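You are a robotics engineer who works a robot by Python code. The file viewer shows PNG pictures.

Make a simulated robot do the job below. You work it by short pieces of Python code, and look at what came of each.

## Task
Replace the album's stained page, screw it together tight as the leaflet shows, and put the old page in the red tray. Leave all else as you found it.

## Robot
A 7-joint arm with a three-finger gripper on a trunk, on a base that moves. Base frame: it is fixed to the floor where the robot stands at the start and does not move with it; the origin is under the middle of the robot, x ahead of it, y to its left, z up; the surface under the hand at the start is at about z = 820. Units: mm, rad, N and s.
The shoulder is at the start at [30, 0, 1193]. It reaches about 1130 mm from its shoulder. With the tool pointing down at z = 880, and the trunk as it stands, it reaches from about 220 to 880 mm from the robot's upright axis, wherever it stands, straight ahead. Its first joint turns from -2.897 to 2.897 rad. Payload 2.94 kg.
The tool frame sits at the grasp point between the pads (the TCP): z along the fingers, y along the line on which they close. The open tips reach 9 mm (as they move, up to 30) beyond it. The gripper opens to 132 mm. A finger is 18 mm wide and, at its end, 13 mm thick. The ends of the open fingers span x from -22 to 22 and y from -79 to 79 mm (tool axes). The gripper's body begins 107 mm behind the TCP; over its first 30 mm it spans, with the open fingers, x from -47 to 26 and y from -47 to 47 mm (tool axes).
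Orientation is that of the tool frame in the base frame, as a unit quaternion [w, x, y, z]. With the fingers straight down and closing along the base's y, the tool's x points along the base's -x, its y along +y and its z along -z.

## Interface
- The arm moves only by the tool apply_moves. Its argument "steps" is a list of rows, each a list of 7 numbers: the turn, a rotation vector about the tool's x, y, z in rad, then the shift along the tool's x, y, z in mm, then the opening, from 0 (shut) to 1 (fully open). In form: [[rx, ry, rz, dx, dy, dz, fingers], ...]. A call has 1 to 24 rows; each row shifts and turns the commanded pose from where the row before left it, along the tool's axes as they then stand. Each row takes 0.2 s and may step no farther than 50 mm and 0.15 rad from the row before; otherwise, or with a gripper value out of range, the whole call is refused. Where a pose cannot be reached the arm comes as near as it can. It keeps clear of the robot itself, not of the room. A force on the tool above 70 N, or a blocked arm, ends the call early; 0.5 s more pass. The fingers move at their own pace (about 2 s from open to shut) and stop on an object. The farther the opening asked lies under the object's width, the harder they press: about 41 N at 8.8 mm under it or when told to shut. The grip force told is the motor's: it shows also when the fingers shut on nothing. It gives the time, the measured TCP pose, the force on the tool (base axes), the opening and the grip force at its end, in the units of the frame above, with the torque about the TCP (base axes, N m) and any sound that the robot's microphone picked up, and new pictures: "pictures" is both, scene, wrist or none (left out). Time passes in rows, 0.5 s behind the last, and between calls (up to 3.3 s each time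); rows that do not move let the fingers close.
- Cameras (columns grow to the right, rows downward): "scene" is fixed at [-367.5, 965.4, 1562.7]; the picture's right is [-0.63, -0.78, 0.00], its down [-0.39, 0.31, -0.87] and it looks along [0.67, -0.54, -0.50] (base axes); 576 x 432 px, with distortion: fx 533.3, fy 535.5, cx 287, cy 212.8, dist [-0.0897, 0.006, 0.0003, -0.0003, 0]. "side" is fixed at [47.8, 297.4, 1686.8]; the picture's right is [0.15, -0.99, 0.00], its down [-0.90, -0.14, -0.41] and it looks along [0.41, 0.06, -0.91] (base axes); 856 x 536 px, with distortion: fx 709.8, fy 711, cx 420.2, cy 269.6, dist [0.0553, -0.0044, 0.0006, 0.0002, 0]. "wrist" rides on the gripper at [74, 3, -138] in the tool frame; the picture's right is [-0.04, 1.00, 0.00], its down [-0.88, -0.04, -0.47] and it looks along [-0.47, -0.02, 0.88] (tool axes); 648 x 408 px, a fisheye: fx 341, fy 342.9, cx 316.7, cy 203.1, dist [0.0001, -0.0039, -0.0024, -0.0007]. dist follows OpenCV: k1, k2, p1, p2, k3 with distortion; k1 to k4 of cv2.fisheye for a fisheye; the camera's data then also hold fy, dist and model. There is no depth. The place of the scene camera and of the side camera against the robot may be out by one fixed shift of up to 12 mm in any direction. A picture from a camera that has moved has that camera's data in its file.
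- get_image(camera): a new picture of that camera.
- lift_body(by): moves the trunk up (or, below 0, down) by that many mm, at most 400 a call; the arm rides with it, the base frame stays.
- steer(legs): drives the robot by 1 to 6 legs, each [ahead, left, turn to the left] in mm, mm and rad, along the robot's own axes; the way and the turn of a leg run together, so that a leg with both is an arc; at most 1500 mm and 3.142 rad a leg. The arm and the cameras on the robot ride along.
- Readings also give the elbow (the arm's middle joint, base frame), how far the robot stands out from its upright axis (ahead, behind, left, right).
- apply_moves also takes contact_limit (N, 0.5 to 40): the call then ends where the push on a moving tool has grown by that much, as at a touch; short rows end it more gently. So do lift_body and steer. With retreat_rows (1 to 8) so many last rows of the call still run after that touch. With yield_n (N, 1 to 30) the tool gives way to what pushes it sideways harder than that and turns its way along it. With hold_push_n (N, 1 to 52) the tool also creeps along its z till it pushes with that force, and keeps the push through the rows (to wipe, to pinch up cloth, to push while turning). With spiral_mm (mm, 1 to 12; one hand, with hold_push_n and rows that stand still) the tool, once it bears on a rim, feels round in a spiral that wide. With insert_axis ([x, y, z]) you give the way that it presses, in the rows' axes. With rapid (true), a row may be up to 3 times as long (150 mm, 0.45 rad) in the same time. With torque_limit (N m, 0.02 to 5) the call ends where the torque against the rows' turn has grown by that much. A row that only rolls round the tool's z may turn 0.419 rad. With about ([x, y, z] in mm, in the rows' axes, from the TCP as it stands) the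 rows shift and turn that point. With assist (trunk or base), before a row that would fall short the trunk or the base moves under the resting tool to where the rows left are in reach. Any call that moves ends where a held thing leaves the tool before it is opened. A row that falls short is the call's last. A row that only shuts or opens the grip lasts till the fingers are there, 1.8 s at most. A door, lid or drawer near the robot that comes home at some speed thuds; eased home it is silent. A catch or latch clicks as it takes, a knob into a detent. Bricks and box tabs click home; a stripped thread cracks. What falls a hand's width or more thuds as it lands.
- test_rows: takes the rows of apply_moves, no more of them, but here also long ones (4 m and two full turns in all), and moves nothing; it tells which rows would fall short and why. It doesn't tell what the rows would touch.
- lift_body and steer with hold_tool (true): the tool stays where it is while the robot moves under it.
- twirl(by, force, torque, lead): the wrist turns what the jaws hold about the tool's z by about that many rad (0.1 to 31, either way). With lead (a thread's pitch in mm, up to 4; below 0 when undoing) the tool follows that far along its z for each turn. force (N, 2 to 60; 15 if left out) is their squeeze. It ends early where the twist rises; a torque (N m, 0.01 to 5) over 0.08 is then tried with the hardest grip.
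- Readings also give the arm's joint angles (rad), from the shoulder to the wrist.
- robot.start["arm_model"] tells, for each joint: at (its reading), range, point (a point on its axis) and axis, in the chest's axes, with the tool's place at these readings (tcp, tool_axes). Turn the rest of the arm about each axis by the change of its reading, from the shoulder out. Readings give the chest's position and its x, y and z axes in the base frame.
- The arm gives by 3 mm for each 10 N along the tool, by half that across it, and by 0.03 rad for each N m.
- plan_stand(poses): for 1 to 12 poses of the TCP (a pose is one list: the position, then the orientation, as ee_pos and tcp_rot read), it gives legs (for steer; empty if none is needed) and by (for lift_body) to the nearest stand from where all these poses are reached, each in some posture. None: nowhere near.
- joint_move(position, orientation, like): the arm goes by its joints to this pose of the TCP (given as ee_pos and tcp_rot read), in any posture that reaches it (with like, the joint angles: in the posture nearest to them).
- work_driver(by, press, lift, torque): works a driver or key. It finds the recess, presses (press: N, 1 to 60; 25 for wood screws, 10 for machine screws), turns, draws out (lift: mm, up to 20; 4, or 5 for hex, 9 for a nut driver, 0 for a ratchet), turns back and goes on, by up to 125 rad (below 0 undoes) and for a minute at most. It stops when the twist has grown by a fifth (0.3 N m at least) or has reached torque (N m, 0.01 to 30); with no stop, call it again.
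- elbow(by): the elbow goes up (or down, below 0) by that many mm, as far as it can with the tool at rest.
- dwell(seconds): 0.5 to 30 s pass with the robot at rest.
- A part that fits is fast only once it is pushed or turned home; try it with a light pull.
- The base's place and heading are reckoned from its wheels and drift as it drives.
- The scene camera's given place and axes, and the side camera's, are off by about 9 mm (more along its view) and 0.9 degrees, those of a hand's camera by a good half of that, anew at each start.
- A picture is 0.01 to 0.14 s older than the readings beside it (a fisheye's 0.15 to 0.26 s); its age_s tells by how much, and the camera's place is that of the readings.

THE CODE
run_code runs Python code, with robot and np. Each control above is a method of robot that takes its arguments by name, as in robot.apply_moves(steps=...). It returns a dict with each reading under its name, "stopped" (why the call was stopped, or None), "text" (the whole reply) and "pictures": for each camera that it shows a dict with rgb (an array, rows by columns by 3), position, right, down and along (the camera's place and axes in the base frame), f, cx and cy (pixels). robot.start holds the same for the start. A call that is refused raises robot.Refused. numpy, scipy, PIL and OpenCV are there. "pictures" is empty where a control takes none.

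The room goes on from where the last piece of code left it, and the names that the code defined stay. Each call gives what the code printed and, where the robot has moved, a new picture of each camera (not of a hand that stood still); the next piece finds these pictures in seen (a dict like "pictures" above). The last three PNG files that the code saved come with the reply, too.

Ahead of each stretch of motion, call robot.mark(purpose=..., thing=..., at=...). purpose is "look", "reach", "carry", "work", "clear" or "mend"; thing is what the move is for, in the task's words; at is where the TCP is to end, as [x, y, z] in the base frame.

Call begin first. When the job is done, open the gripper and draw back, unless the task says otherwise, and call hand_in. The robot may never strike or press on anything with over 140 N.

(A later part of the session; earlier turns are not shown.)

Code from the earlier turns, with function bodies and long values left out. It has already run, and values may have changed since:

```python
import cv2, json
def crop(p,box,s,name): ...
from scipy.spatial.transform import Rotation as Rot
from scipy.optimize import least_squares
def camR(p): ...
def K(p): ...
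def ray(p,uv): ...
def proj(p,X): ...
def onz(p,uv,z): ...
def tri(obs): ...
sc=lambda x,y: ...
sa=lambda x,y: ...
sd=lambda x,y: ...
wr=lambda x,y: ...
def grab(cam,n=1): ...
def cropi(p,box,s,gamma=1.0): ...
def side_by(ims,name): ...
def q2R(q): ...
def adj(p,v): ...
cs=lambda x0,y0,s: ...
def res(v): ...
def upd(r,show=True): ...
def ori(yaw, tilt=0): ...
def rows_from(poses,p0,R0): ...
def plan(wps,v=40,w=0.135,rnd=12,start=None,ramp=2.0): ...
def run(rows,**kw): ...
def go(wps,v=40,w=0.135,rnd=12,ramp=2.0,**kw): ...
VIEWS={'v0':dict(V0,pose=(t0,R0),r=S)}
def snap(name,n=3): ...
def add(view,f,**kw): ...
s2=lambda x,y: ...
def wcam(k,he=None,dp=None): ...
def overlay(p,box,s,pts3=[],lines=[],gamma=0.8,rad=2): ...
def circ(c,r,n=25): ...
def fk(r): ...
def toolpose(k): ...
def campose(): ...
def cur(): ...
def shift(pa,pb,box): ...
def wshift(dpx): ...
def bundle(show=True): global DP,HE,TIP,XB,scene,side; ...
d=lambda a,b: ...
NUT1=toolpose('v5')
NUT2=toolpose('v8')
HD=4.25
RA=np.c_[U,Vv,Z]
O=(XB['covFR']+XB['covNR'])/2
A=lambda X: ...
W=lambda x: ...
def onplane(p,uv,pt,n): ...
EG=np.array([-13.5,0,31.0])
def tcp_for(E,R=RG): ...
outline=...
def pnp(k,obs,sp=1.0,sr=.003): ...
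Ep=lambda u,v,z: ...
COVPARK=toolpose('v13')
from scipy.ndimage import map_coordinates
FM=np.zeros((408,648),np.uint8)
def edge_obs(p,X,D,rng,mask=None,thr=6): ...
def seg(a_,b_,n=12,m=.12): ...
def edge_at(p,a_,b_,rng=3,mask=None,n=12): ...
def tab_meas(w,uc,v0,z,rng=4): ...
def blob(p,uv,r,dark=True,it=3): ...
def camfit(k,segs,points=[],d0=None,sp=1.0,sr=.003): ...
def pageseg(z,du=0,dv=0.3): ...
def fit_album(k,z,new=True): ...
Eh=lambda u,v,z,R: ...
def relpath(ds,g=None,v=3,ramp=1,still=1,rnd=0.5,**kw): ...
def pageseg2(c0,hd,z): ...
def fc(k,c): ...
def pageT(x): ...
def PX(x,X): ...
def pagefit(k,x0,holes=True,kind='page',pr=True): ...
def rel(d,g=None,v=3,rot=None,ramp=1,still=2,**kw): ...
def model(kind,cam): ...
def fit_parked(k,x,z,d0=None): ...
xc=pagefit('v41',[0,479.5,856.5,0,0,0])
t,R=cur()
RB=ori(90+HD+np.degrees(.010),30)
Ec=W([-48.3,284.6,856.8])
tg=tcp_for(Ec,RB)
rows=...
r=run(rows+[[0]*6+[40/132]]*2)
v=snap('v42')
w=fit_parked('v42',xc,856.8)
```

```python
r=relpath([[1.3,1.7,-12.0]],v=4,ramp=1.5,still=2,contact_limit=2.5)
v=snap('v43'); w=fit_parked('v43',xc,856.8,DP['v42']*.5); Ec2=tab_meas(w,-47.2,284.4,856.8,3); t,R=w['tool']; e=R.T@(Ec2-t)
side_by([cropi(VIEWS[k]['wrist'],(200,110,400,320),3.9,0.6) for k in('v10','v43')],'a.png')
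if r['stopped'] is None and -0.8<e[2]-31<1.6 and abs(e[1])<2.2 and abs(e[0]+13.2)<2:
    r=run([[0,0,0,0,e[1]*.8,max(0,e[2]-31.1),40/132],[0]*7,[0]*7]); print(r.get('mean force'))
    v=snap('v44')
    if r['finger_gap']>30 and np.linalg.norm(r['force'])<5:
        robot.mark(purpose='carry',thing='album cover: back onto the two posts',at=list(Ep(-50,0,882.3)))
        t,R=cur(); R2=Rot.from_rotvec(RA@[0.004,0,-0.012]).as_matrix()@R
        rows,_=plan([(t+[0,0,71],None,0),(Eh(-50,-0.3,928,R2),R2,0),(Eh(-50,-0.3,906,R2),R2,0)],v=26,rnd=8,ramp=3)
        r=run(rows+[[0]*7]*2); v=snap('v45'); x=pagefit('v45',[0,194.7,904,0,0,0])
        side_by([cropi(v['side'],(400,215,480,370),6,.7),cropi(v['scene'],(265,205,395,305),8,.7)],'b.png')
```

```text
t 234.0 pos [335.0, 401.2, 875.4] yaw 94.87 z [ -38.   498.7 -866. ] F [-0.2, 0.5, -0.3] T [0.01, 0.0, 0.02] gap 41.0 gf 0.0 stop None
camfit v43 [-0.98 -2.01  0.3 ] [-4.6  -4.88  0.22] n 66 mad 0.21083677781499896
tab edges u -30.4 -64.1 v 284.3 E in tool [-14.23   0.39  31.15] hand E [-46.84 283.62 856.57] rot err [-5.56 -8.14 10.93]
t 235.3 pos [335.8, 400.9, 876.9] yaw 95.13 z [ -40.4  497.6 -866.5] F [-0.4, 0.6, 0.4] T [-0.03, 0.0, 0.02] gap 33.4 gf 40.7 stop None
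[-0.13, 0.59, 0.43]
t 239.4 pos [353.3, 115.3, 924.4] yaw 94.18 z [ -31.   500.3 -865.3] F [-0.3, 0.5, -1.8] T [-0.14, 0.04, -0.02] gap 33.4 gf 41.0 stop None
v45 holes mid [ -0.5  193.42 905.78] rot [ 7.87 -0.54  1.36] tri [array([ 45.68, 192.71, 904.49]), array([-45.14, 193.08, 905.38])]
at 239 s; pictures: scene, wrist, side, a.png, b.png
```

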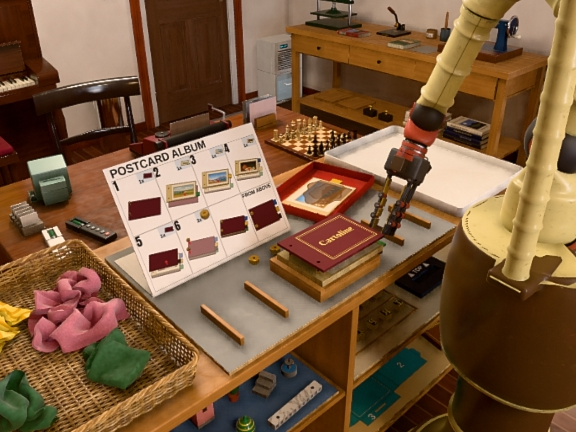

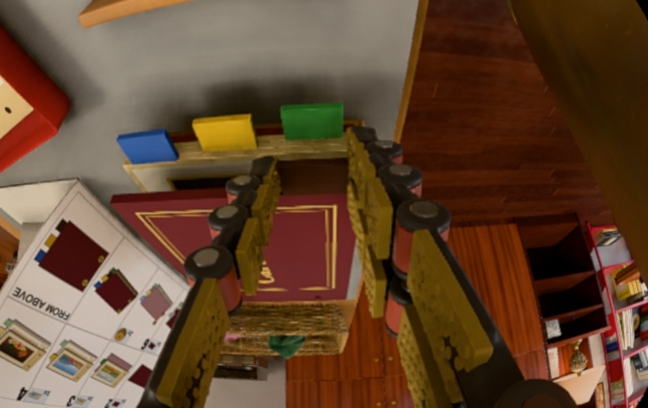

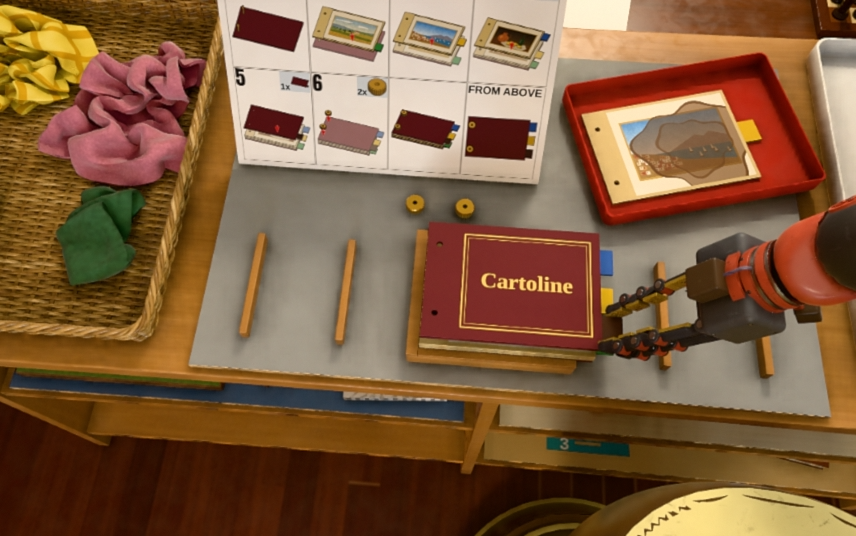

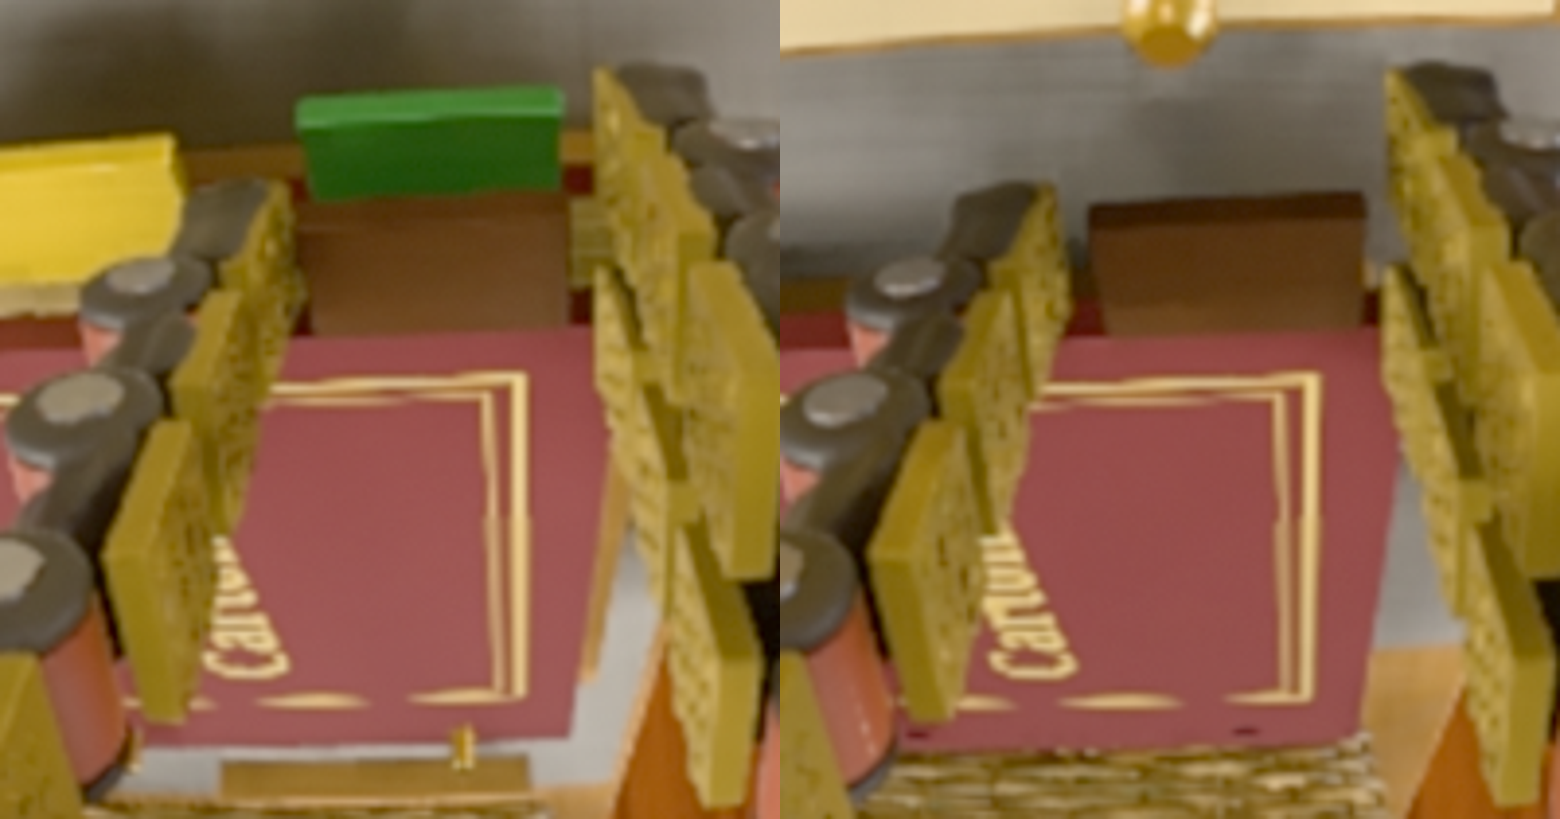

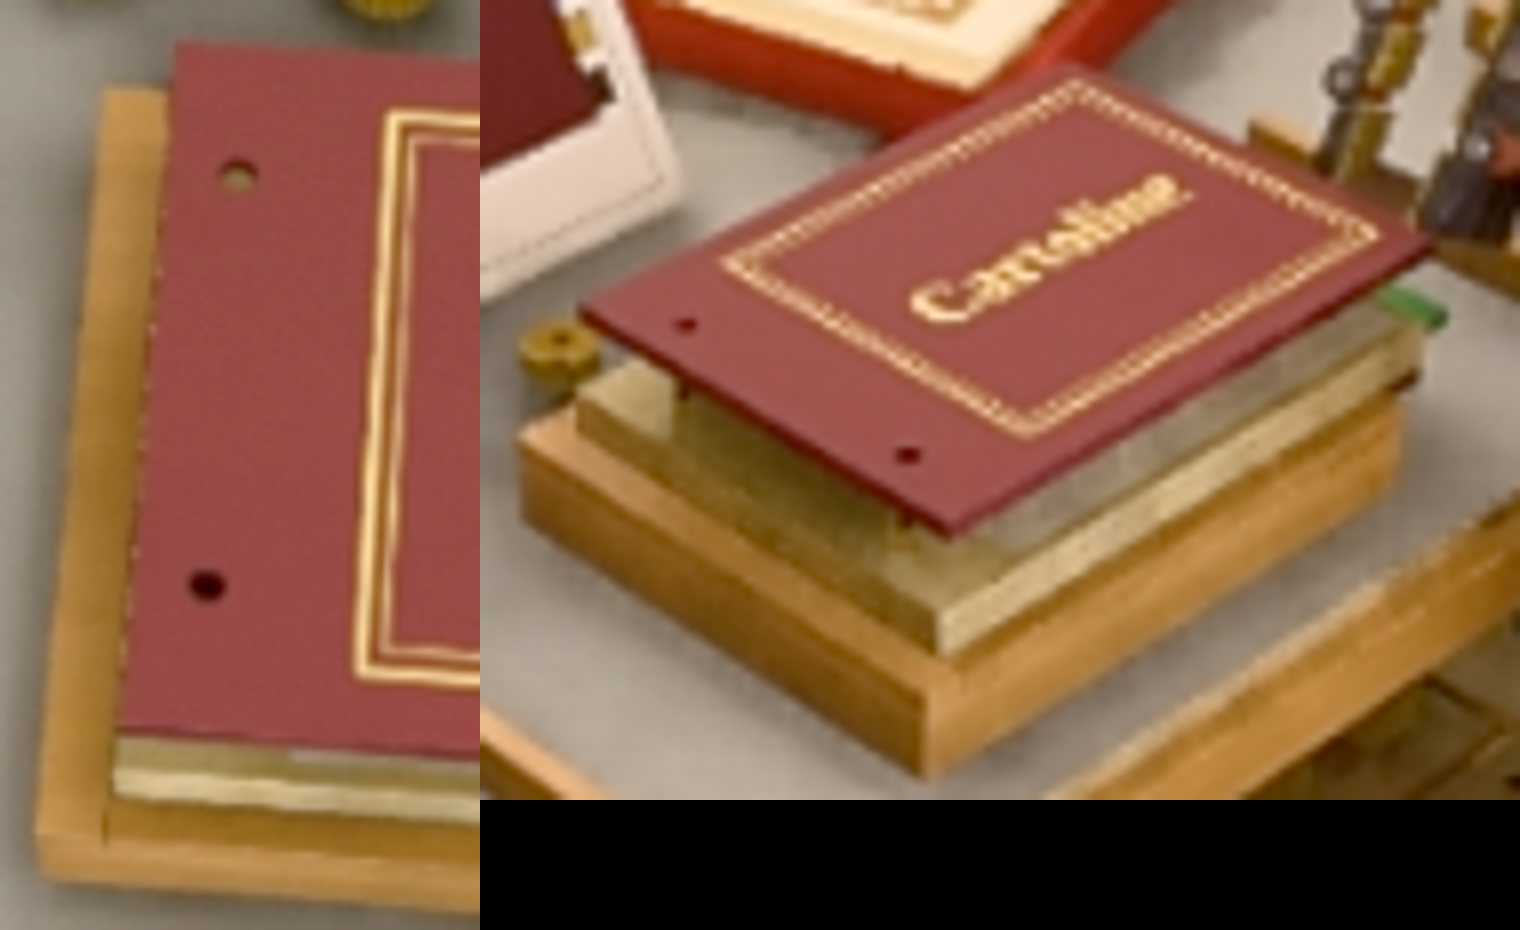

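```python
GP=np.array([(u,v_,0) for u in np.arange(-67,67.1,1.0) for v_ in np.arange(-189,-24,1.0)],float)
XREF=np.array([-0.1,194.8,882.4,0,0,0])
def samp(p,X):
    uv=proj(p,X); s=map_coordinates(p['g'],[uv[:,1],uv[:,0]],order=1); return (s-s.mean())/s.std()
def gcam(k,c):
    p=fc(k,c); p['g']=cv2.GaussianBlur(np.asarray(p['rgb'],float)[...,1],(0,0),0.9); return p
def coverfit(k,x0):
    ref={c:samp(gcam('v9',c),PX(XREF,GP)) for c in('side','scene')}; C={c:gcam(k,c) for c in ref}
    f=lambda y:np.concatenate([samp(C[c],PX(x0+y*[1,1,1,.005,.005,.005],GP))-ref[c] for c in C])
    def jac(y): return np.array([(f(y+.1*e)-f(y-.1*e))/.2 for e in np.eye(6)]).T
    s=least_squares(f,np.zeros(6),jac=jac,loss='soft_l1',f_scale=.5); x=x0+s.x*[1,1,1,.005,.005,.005]
    print(k,'cover holes mid',x[:3],'rot',x[3:]*1000,'rms %.2f'%np.sqrt((s.fun**2).mean())); return x
coverfit('v11',XREF); coverfit('v12',np.array([0,195,903,0,0,0.])); x=coverfit('v45',np.array([-.5,193.4,905.5,0,0,0.]))
print('posts moved',[A(O+wshift(shift(VIEWS['v17']['side'],VIEWS['v41']['side'],b_)[0])) for b_ in[(431,244,445,254),(426,311,440,321)]])
er=np.array([0.1,194.6])-x[:2]; print(er)
r=relpath([[er[0]*.7,er[1]*.7,901-x[2]]],g=0,v=2,still=2)
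v=snap('v46'); x=coverfit('v46',np.r_[0,194.5,901,x[3:]]); pagefit('v46',x,False)
side_by([cropi(v['side'],(400,215,480,370),6,.7),cropi(v['scene'],(265,205,395,305),8,.7)],'b.png')
```

```text
v11 cover holes mid [ -0.01 194.79 882.4 ] rot [ 0.24 -0.13 -1.34] rms 0.04
v12 cover holes mid [  0.3  194.85 902.86] rot [-7.06  2.69 -2.88] rms 0.15
v45 cover holes mid [ -0.11 193.12 905.44] rot [ 3.8   0.39 -0.42] rms 0.14
posts moved [array([ 0.2 , -0.32,  0.  ]), array([ 0.43, -0.13,  0.  ])]
[0.21 1.48]
t 240.7 pos [355.9, 117.3, 920.5] yaw 94.38 z [ -34.5  500.2 -865.2] F [-0.2, -0.5, -2.0] T [-0.18, 0.06, 0.01] gap 33.4 gf 41.2 stop None
v46 cover holes mid [  1.58 194.95 900.38] rot [ 2.41  1.62 -0.58] rms 0.13
v46 holes mid [  1.26 195.17 900.76] rot [ 8.17 -0.38  0.57]
at 241 s; pictures: scene, wrist, side, b.png
```

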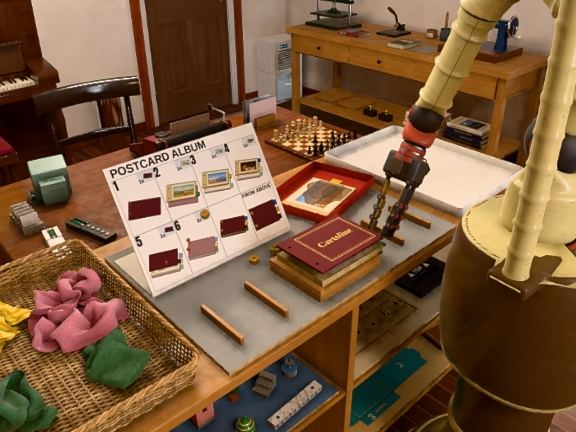

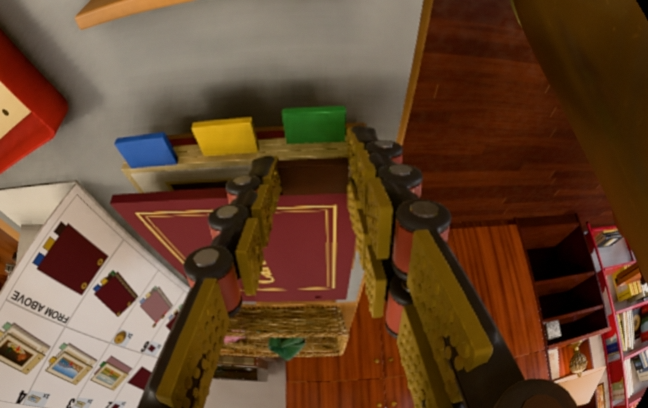

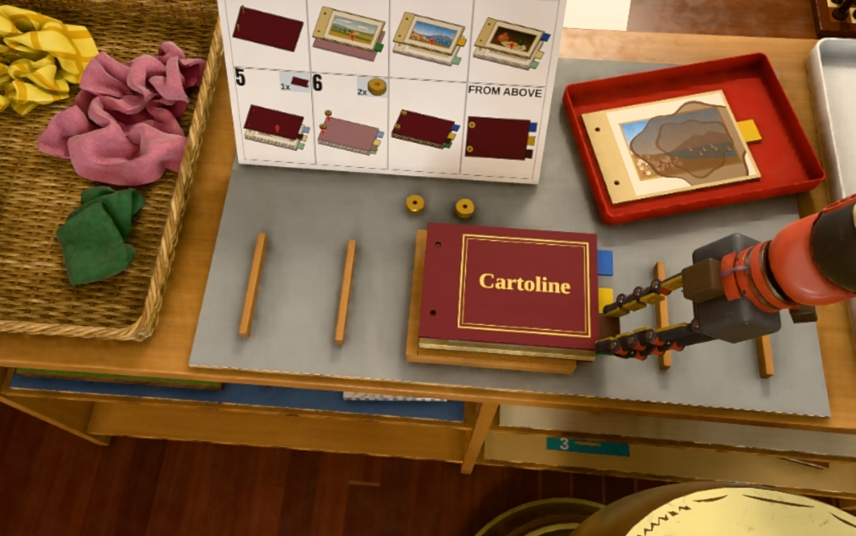

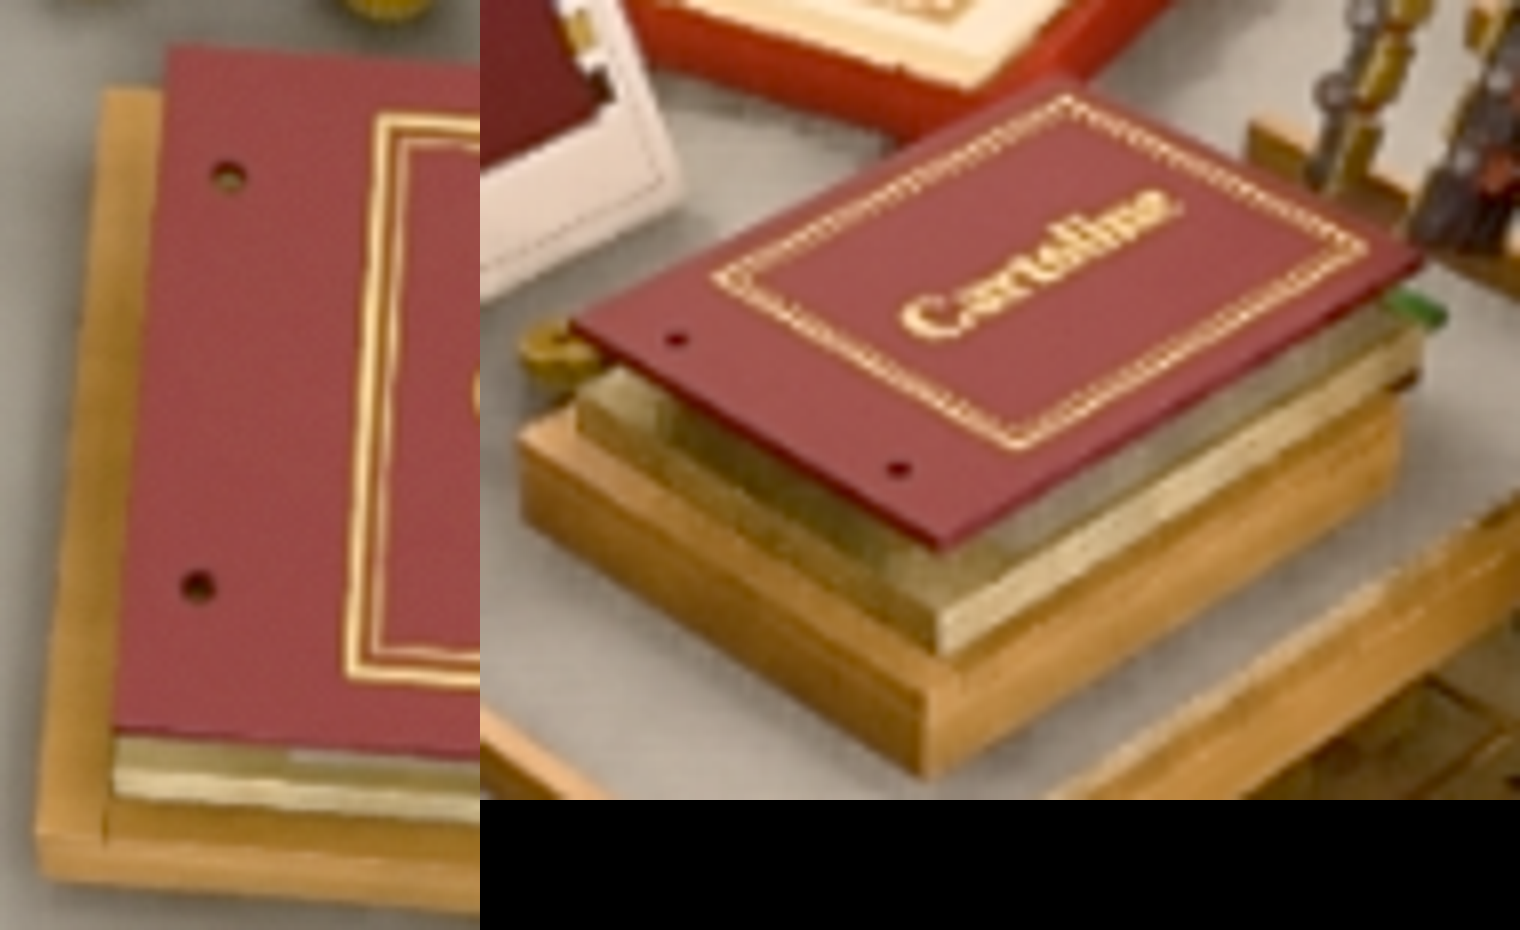

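```python
r=relpath([[-1.1,-0.3,-0.4],[-1.1,-0.3,-6.2]],g=0,v=1.2,still=2,rnd=.2,contact_limit=3); print(r.get('mean force'))
v=snap('v47'); x=coverfit('v47',np.r_[0.4,194.6,894.3,x[3:]])
side_by([cropi(v['side'],(400,215,480,370),6,.7),cropi(v['scene'],(265,205,395,305),8,.7)],'b.png')
```

```text
t 242.7 pos [353.4, 116.6, 913.7] yaw 94.36 z [ -33.  499. -866.] F [0.5, -0.9, -2.1] T [-0.2, 0.02, 0.01] gap 33.4 gf 40.9 stop None
[0.43, -0.12, -1.66]
v47 cover holes mid [ -0.68 194.45 894.26] rot [ 2.16  0.72 -0.27] rms 0.13
at 243 s; pictures: scene, wrist, side, b.png
```

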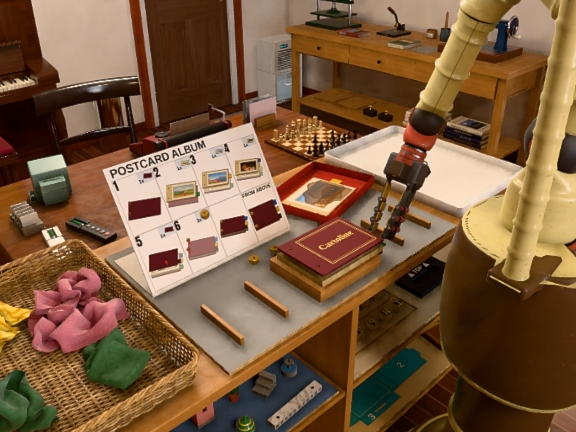

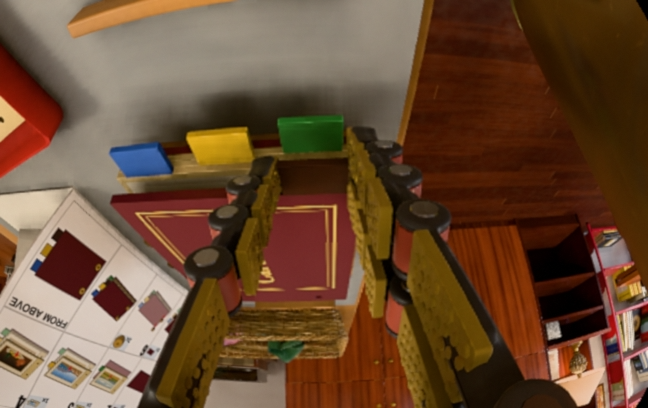

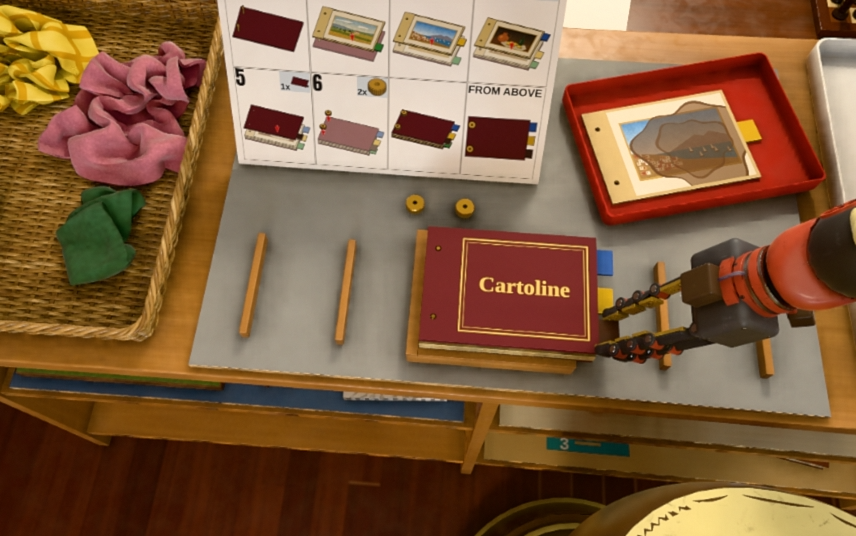

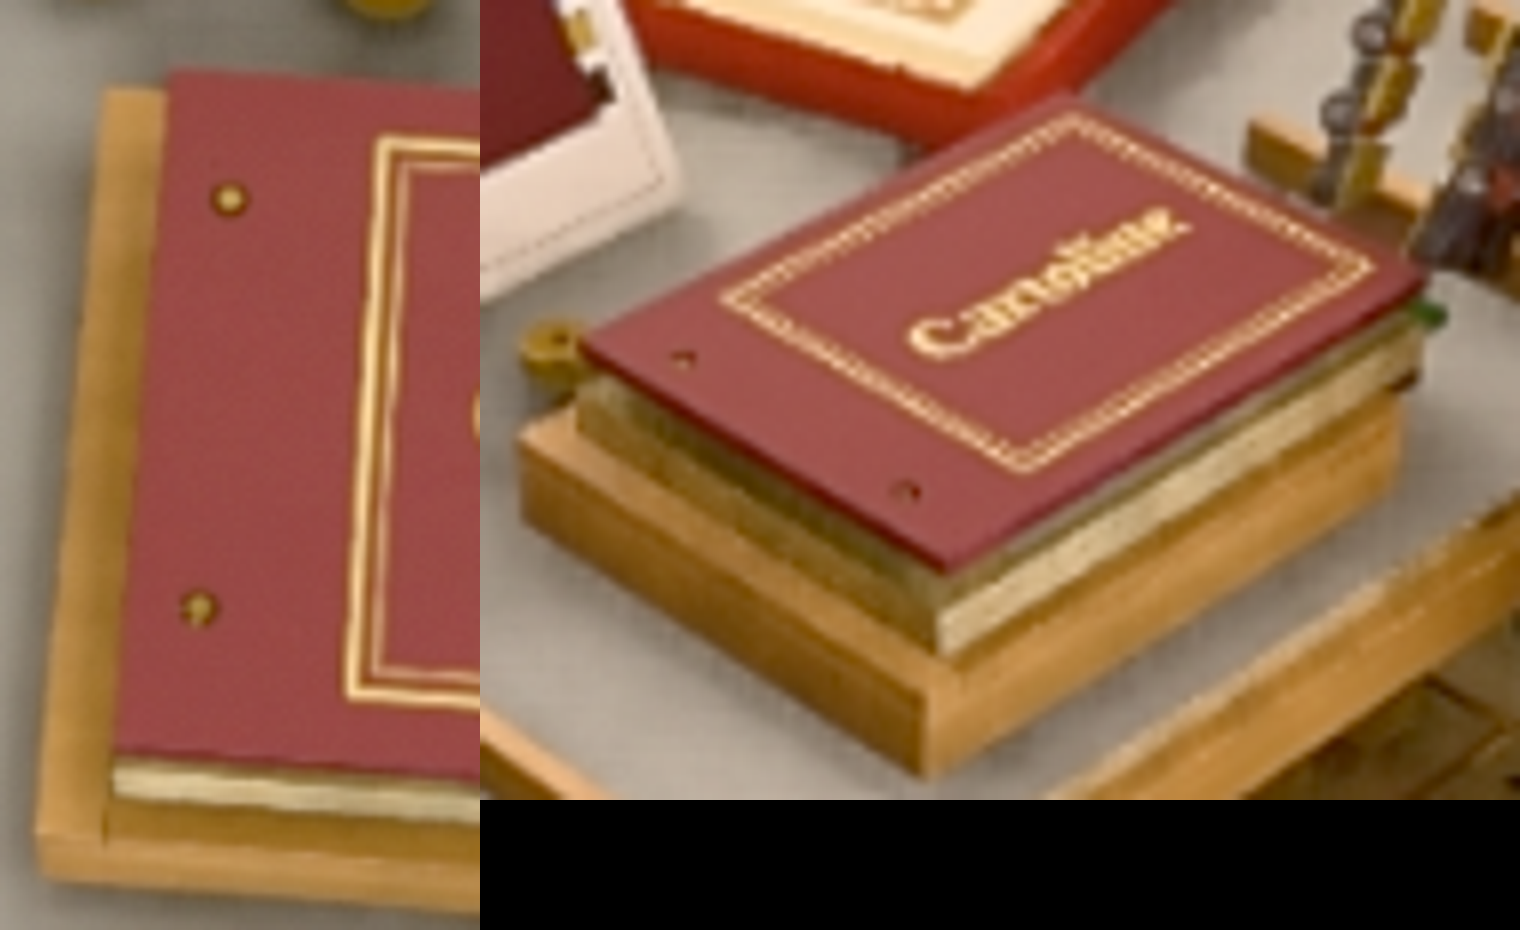

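```python
r=relpath([[0.3,0.1,-11.8]],g=0,v=3,ramp=1.5,still=2,contact_limit=3.5); print(r.get('mean force'))
v=snap('v48'); x=coverfit('v48',XREF)
C={c:fc('v48',c) for c in('side','scene')}
for nm,Np in(('1',NUT1),('2',NUT2)):
    X=np.r_[Np[0][:2],845]; print(nm,X,onz(C['side'],blob(C['side'],proj(C['side'],X),4),845))
if x[2]<884:
    robot.mark(purpose='clear',thing='album cover in place',at=list(Ep(-50,0,925)))
    run([[0,0,0,0,0,0,38.5/132]])
    t,R=cur(); n2=NUT2[0]
    robot.mark(purpose='reach',thing='nut on the mat',at=[n2[0],n2[1],863.5])
    rows,_=plan([(t+[0,0,22],None,None),(t+[8,10,48],ori(95,26),40/132),(np.r_[n2[:2],945],ori(95),None),(np.r_[n2[:2],882],ori(95),None)],v=36,rnd=8,ramp=3)
    r=run(rows+[[0]*6+[40/132]]*2); v=snap('v49'); w=wcam('v49'); coverfit('v49',XREF)
    t,R=w['tool']; hb=blob(w,proj(w,np.r_[n2[:2],845]),11); N=onz(w,hb,845); print(hb,N,t,R.T@(N-t))
    overlay(w,(150,70,490,330),4,[N,t+R[:,2]*(t[2]-845)],[circ(N,12.5)]).save('a.png')
```

```text
t 244.5 pos [353.3, 116.1, 902.0] yaw 94.36 z [ -33.  499. -866.] F [-0.6, -0.3, 0.3] T [-0.15, 0.04, 0.01] gap 33.4 gf 40.8 stop None
[0.11, -0.04, -0.38]
v48 cover holes mid [  0.07 194.54 882.78] rot [ 2.29 -0.27 -0.85] rms 0.08
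1 [518.04 389.74 845.  ] [517.5  388.86 845.  ]
2 [523.04 320.68 845.  ] [521.7  321.12 845.  ]
t 245.3 pos [353.5, 116.3, 901.5] yaw 94.40 z [ -35.8  498.9 -865.9] F [1.1, -0.2, 0.9] T [0.01, -0.01, -0.01] gap 37.9 gf 0.0 stop None
t 248.7 pos [523.8, 320.2, 885.1] yaw 95.11 z [    2.8     0.1 -1000. ] F [1.0, 0.1, 0.9] T [0.0, 0.0, -0.02] gap 41.4 gf 0.0 stop None
v49 cover holes mid [ -0.07 194.53 882.75] rot [ 2.69 -0.14  0.03] rms 0.20
[314.09 162.95] [521.86 320.95 845.  ] [521.92 321.3  884.61] [ 0.4   0.2  39.61]
at 249 s; pictures: scene, wrist, side, a.png
```

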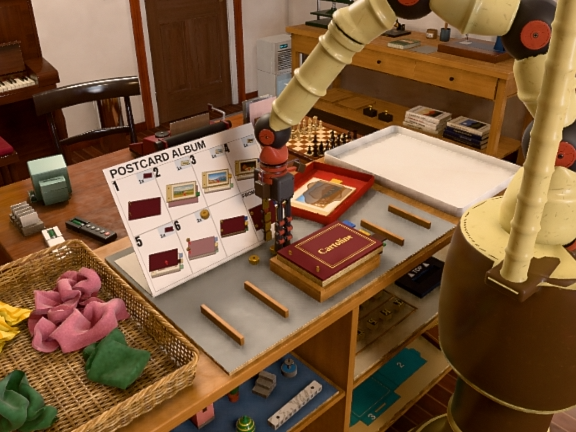

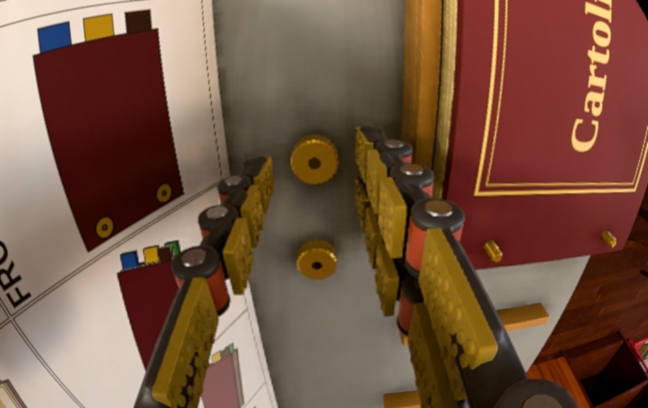

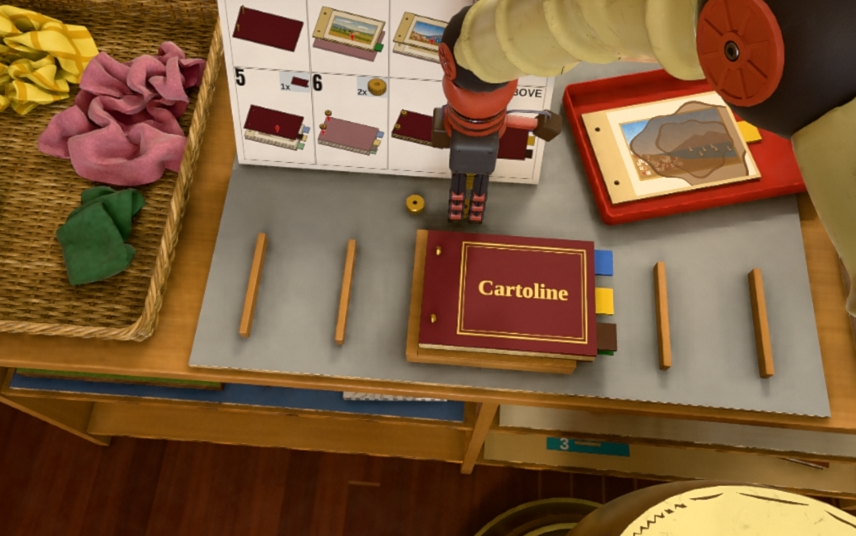

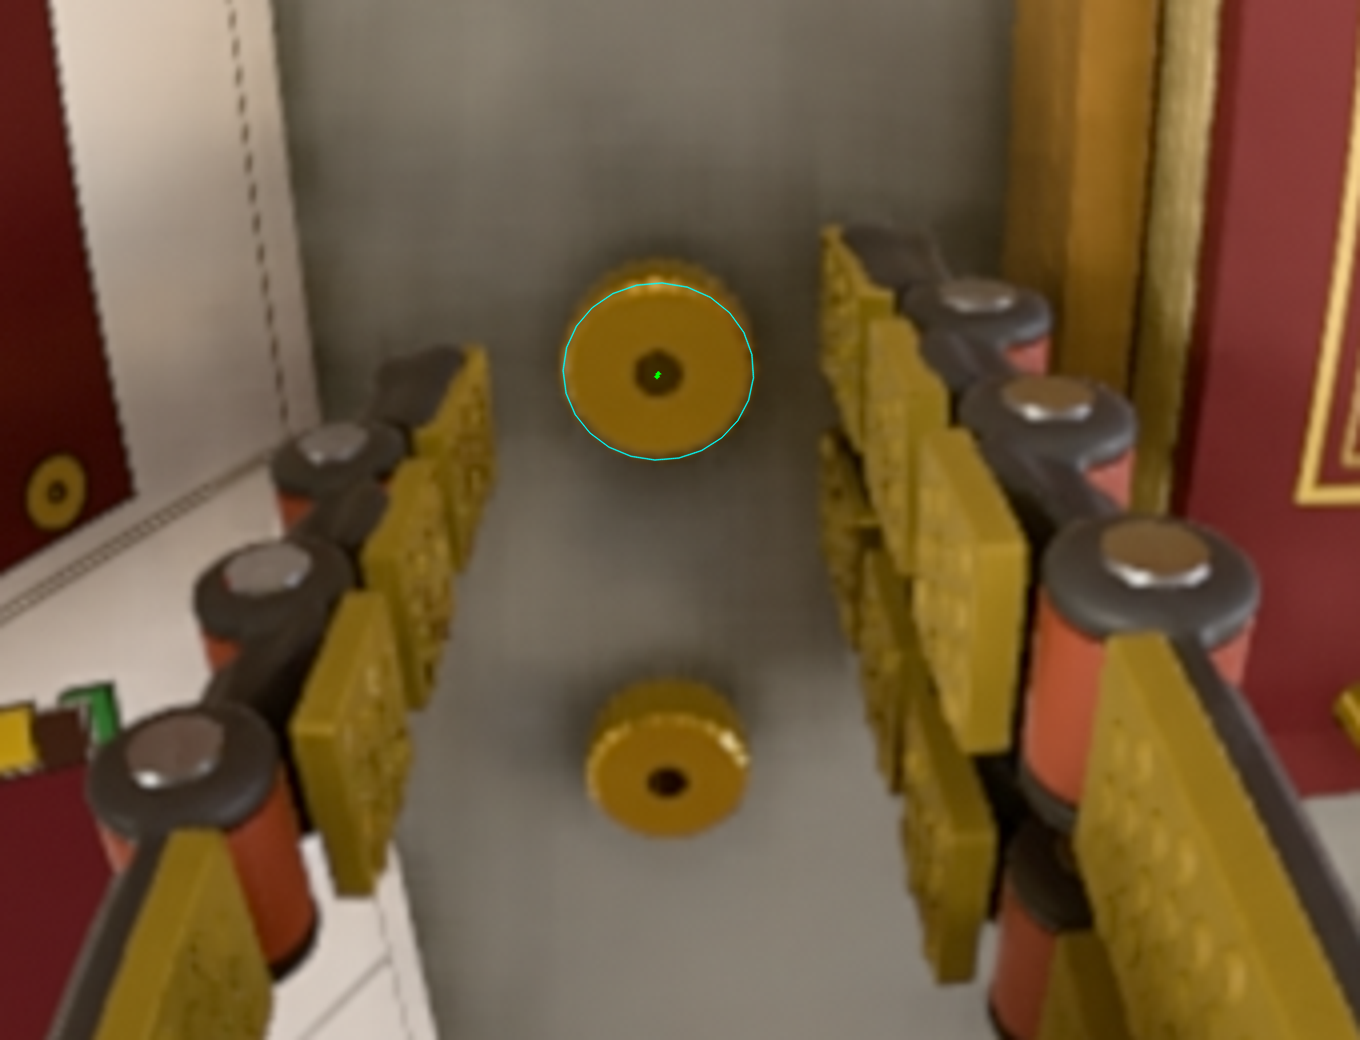

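```python
rows,_=plan([(np.r_[N[:2],863.6],ori(95),34/132)],v=8,start=(t,R),ramp=1.5)
r=run(rows+[[0]*7,[0]*7]); v=snap('v50'); w=wcam('v50'); print(w['tool'][0],blob(w,(315,180),11))
PN=W([-44.8,194.6,893.2]); PF=W([44.9,194.5,893.2]); print(PN,PF)
robot.mark(purpose='carry',thing='nut: onto the near post',at=[PN[0],PN[1],922])
t,R=cur()
rows,_=plan([(t+[0,0,30],None,0),(t+[-8,0,88],ori(112),0),(np.r_[PN[:2],950],ori(188),0),(np.r_[PN[:2],932],ori(190),0)],v=32,rnd=7,ramp=3)
r=run(rows+[[0]*7]*3); print(r['joint angles'],r.get('mean force'))
def covseg(x):
    g=[(61.2,-184.2),(61.4,-29.9),(-61.6,-29.9),(-61.7,-184.2)]
    s=[seg(PX(x,[*g[i],0.3])[0],PX(x,[*g[(i+1)%4],0.3])[0],24,.03) for i in range(4)]
    return s
def goldline(p,X,D,rng=3):
    # centre of the outer gold line (bright ridge)
    uv=proj(p,X); tn=proj(p,X+D*.5)-uv; tn/=np.linalg.norm(tn,axis=1)[:,None]; n=np.c_[-tn[:,1],tn[:,0]]; return uv,n
v=snap('v51'); w=wcam('v51'); XC=np.array([0,194.55,882.4,0,0,-0.0004])
overlay(w,(220,0,648,280),3.6,[PN,PF],[PX(XC,outline(-50,16.8)-[0,194.5,0])]+[s[0][[0,-1]] for s in covseg(XC)]).save('a.png')
side_by([overlay(fc('v51','side'),(405,280,465,345),10,[PN,PN+[0,0,20]],gamma=.8),overlay(fc('v51','scene'),(290,225,350,290),10,[PN,PN+[0,0,20]],gamma=.7)],'b.png')
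```

```text
t 251.0 pos [524.3, 318.9, 861.6] yaw 95.11 z [    1.5    -1.3 -1000. ] F [0.8, -0.3, 0.0] T [0.02, -0.02, -0.01] gap 24.0 gf 41.3 stop None
[523.95 319.61 862.82] [314.47 182.4 ]
[342.03 338.9  893.2 ] [431.49 345.45 893.2 ]
t 255.1 pos [341.7, 339.9, 930.8] yaw -170.13 z [   -2.3     3.8 -1000. ] F [0.5, 0.2, -0.6] T [-0.02, 0.0, -0.01] gap 24.0 gf 40.8 stop None
[-0.826, 0.038, 0.827, 1.733, 0.012, 0.539, -2.498] [-0.17, 0.05, -0.49]
at 255 s; pictures: scene, wrist, side, a.png, b.png
```

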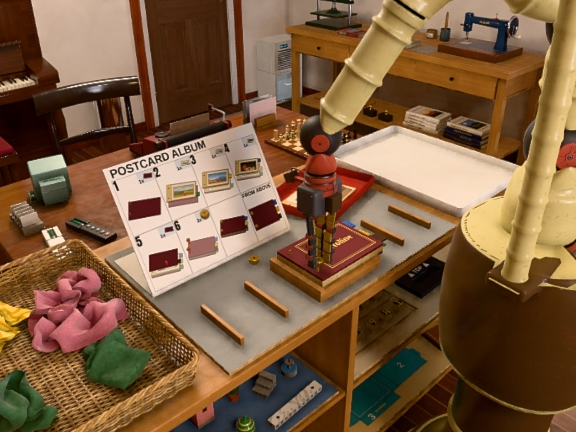

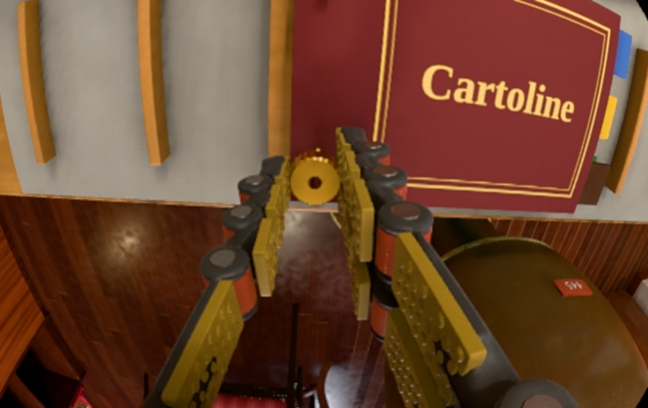

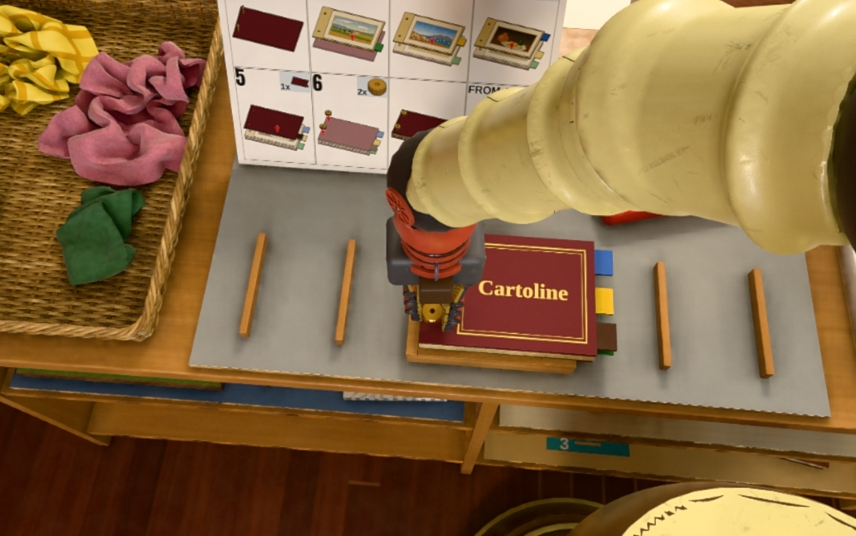

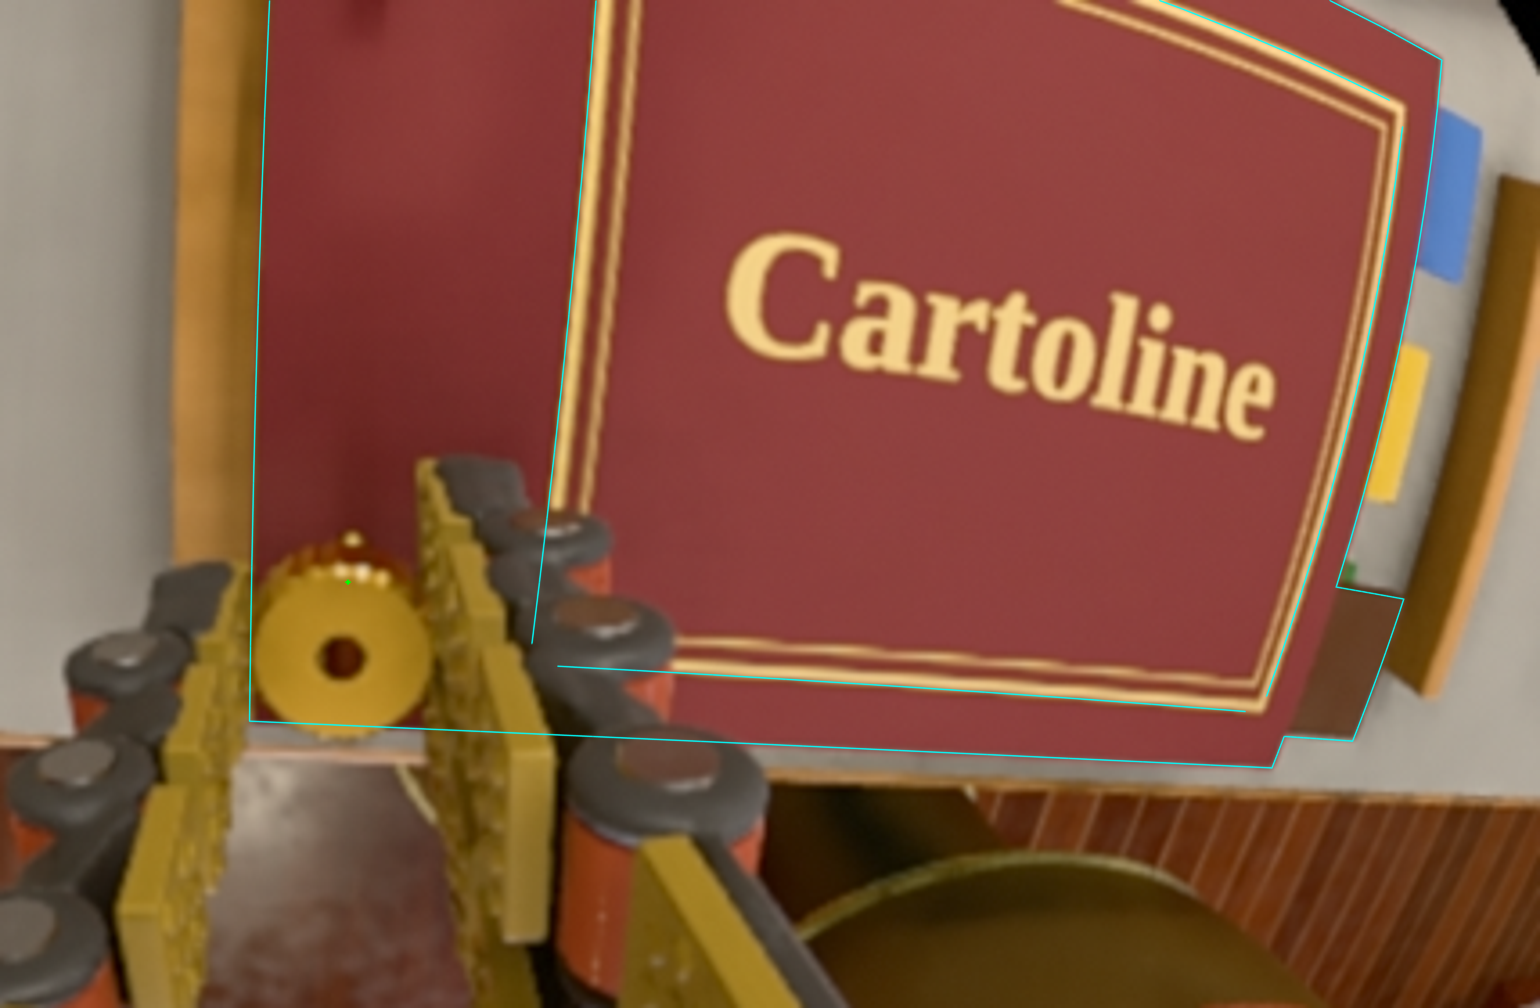

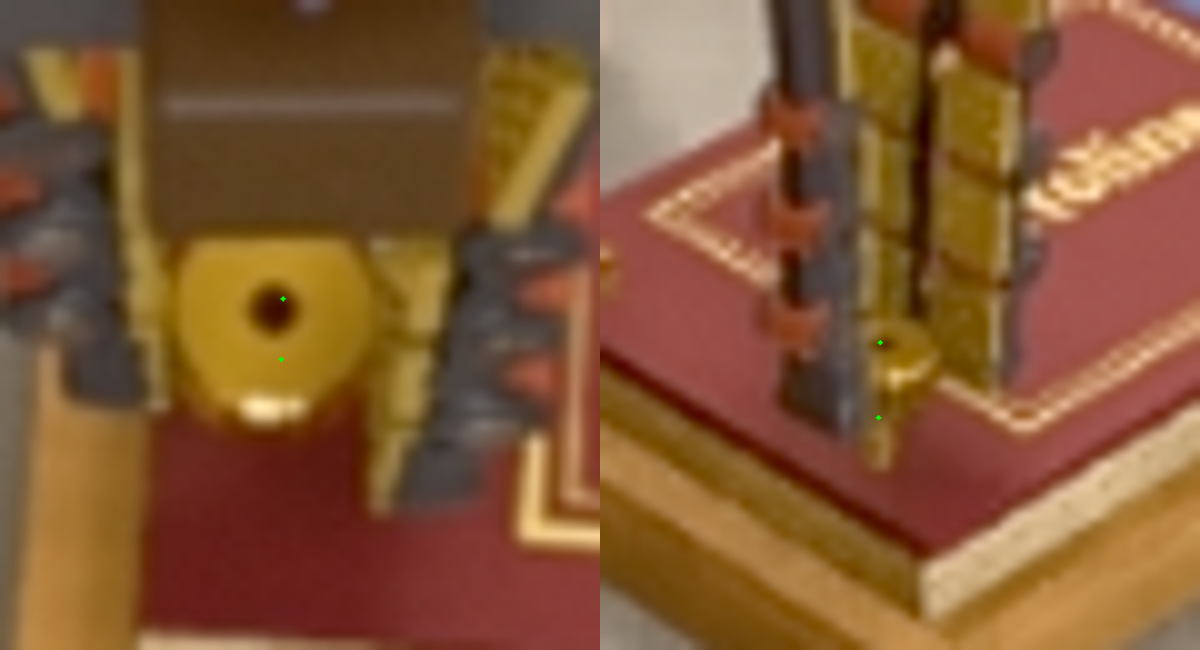

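```python
def cov_out(x):
    c=[PX(x,[a_,b_,0])[0] for a_,b_ in[(-74.3,-194.5),(-74.3,14.8),(74.3,14.8),(74.3,-194.5)]]
    return [seg(c[i],c[i+1],24,.03) for i in range(2)]
def nutpos(k,x=None,fit=True):
    x=XC if x is None else x
    X=np.concatenate([s[0] for s in cov_out(x)])
    w=camfit2(k,cov_out(x)+covseg(x)) if fit else wcam(k)
    t,R=w['tool']; hb=blob(w,(314.7,181),11); Xn=onz(w,hb,t[2]-18); cs1=fc(k,'side'); sb=blob(cs1,proj(cs1,Xn),4)
    Xt,e=tri([(w,hb),(cs1,sb)]); print(k,'nut top',A(Xt),e,'wrist only',A(Xn),'in tool',R.T@(Xt-t),'tool z',RA.T@R[:,2]*1000,'TCP',A(t)); return Xt,w
def camfit2(k,segs):
    X=np.concatenate([s[0] for s in segs]); D=np.concatenate([s[1] for s in segs]); d=np.zeros(6)
    for it,rng in enumerate((3.5,1.5,1.2,1.0)):
        m=slice(0,48) if it==0 else slice(None)
        q,n,ok,_=edge_obs(wcam(k,HE,d),X[m],D[m],rng,FM)
        f=lambda d:np.r_[((proj(wcam(k,HE,d),X[m][ok])-q[ok])*n[ok]).sum(1)/.6,d[:3]/1.,d[3:]/.003]
        d=least_squares(f,d,loss='cauchy',x_scale=[1,1,1,.003,.003,.003]).x
    print('camfit',k,d[:3],d[3:]*1000,'n',ok.sum(),'mad',np.median(abs(f(d)[:ok.sum()]))*.6); DP[k]=d; return wcam(k,HE,d)
nutpos('v7',XREF); nutpos('v4',np.array([0.9,195.3,882.4,0,0,0])); Xt,w=nutpos('v51')
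```

```text
camfit v7 [-0.32  0.22 -0.74] [-0.25  0.03 -0.25] n 95 mad 0.08437766160075627
v7 nut top [-44.98 194.33 906.01] [array([0.3, 0. ]), array([-0.1,  0. ])] wrist only [-44.51 194.54 907.04] in tool [ 0.01  0.51 19.03] tool z [  -2.67   10.49 -999.94] TCP [-45.03 194.63 925.04]
camfit v4 [ 0.92 -0.71 -0.45] [ 0.39 -2.46  0.13] n 87 mad 0.10970742413561242
v4 nut top [ 45.07 194.67 908.23] [array([-0.,  0.]), array([0., 0.])] wrist only [ 44.85 194.66 907.77] in tool [ 0.34  0.56 17.55] tool z [  -1.82   -8.92 -999.96] TCP [ 44.74 195.38 925.77]
camfit v51 [-0.35  0.28 -1.05] [-2.12 -1.57 -0.69] n 91 mad 0.089207163455733
v51 nut top [-46.72 195.49 914.33] [array([-0., -0.]), array([0., 0.])] wrist only [-46.95 195.48 913.86] in tool [-0.34  0.44 17.52] tool z [  -2.99    2.87 -999.99] TCP [-46.37 195.9  931.86]
at 255 s; pictures: none, as the robot has not moved
```

```python
r=relpath([[1.6,-0.7,-4.0]],g=0,v=2,still=2)
v=snap('v52'); Xt,w=nutpos('v52'); er=(A(PN)-A(Xt))[:2]; print(er)
if np.linalg.norm(er)<0.9:
    r=relpath([[er[0]*.6,er[1]*.6,-1.0],[er[0]*.6,er[1]*.6,-9]],g=0,v=1.0,still=0,rnd=.2,contact_limit=3)
    r=upd(robot.dwell(seconds=0.5)); print(r.get('mean force'))
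    v=snap('v53'); Xt,w=nutpos('v53')
side_by([overlay(fc(k_,c_),b_,8,[PN],gamma=.7) for k_ in[list(VIEWS)[-1]] for c_,b_ in(('side',(405,280,465,345)),('scene',(290,225,350,290)))]+[cropi(w,(275,140,355,220),7,.8)],'b.png')
```

```text
t 256.4 pos [344.0, 338.5, 925.6] yaw -170.13 z [    2.2    -1.8 -1000. ] F [0.0, 1.0, 0.1] T [0.0, -0.04, 0.01] gap 24.0 gf 40.9 stop None
camfit v52 [-0.63  1.1  -0.58] [-0.96 -0.84 -0.53] n 92 mad 0.08709005989615339
v52 nut top [-44.31 195.21 908.4 ] [array([ 0.4, -0. ]), array([-0.1, -0. ])] wrist only [-44.28 195.39 908.48] in tool [-0.62  0.59 18.08] tool z [   2.67   -3.16 -999.99] TCP [-43.8  195.91 926.48]
[-0.49 -0.61]
t 258.8 pos [341.6, 338.7, 918.9] yaw -170.13 z [    4.      0.3 -1000. ] F [0.3, 0.7, 2.2] T [0.02, 0.03, -0.01] gap 24.0 gf 40.4 stop None
t 259.3 pos [341.5, 338.7, 918.9] yaw -170.13 z [    4.      0.3 -1000. ] F [0.3, 2.4, 1.3] T [0.04, 0.01, 0.0] gap 24.0 gf 40.9 stop None
[0.41, 1.62, 1.61]
camfit v53 [ 0.58  0.87 -0.38] [-0.77 -0.52  0.63] n 89 mad 0.08151240089815656
v53 nut top [-44.81 194.58 901.37] [array([-0., -0.]), array([0., 0.])] wrist only [-44.8  194.58 901.38] in tool [-0.56  0.47 18.01] tool z [   3.75   -2.25 -999.99] TCP [-44.37 195.15 919.38]
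at 259 s; pictures: scene, wrist, side, b.png
```

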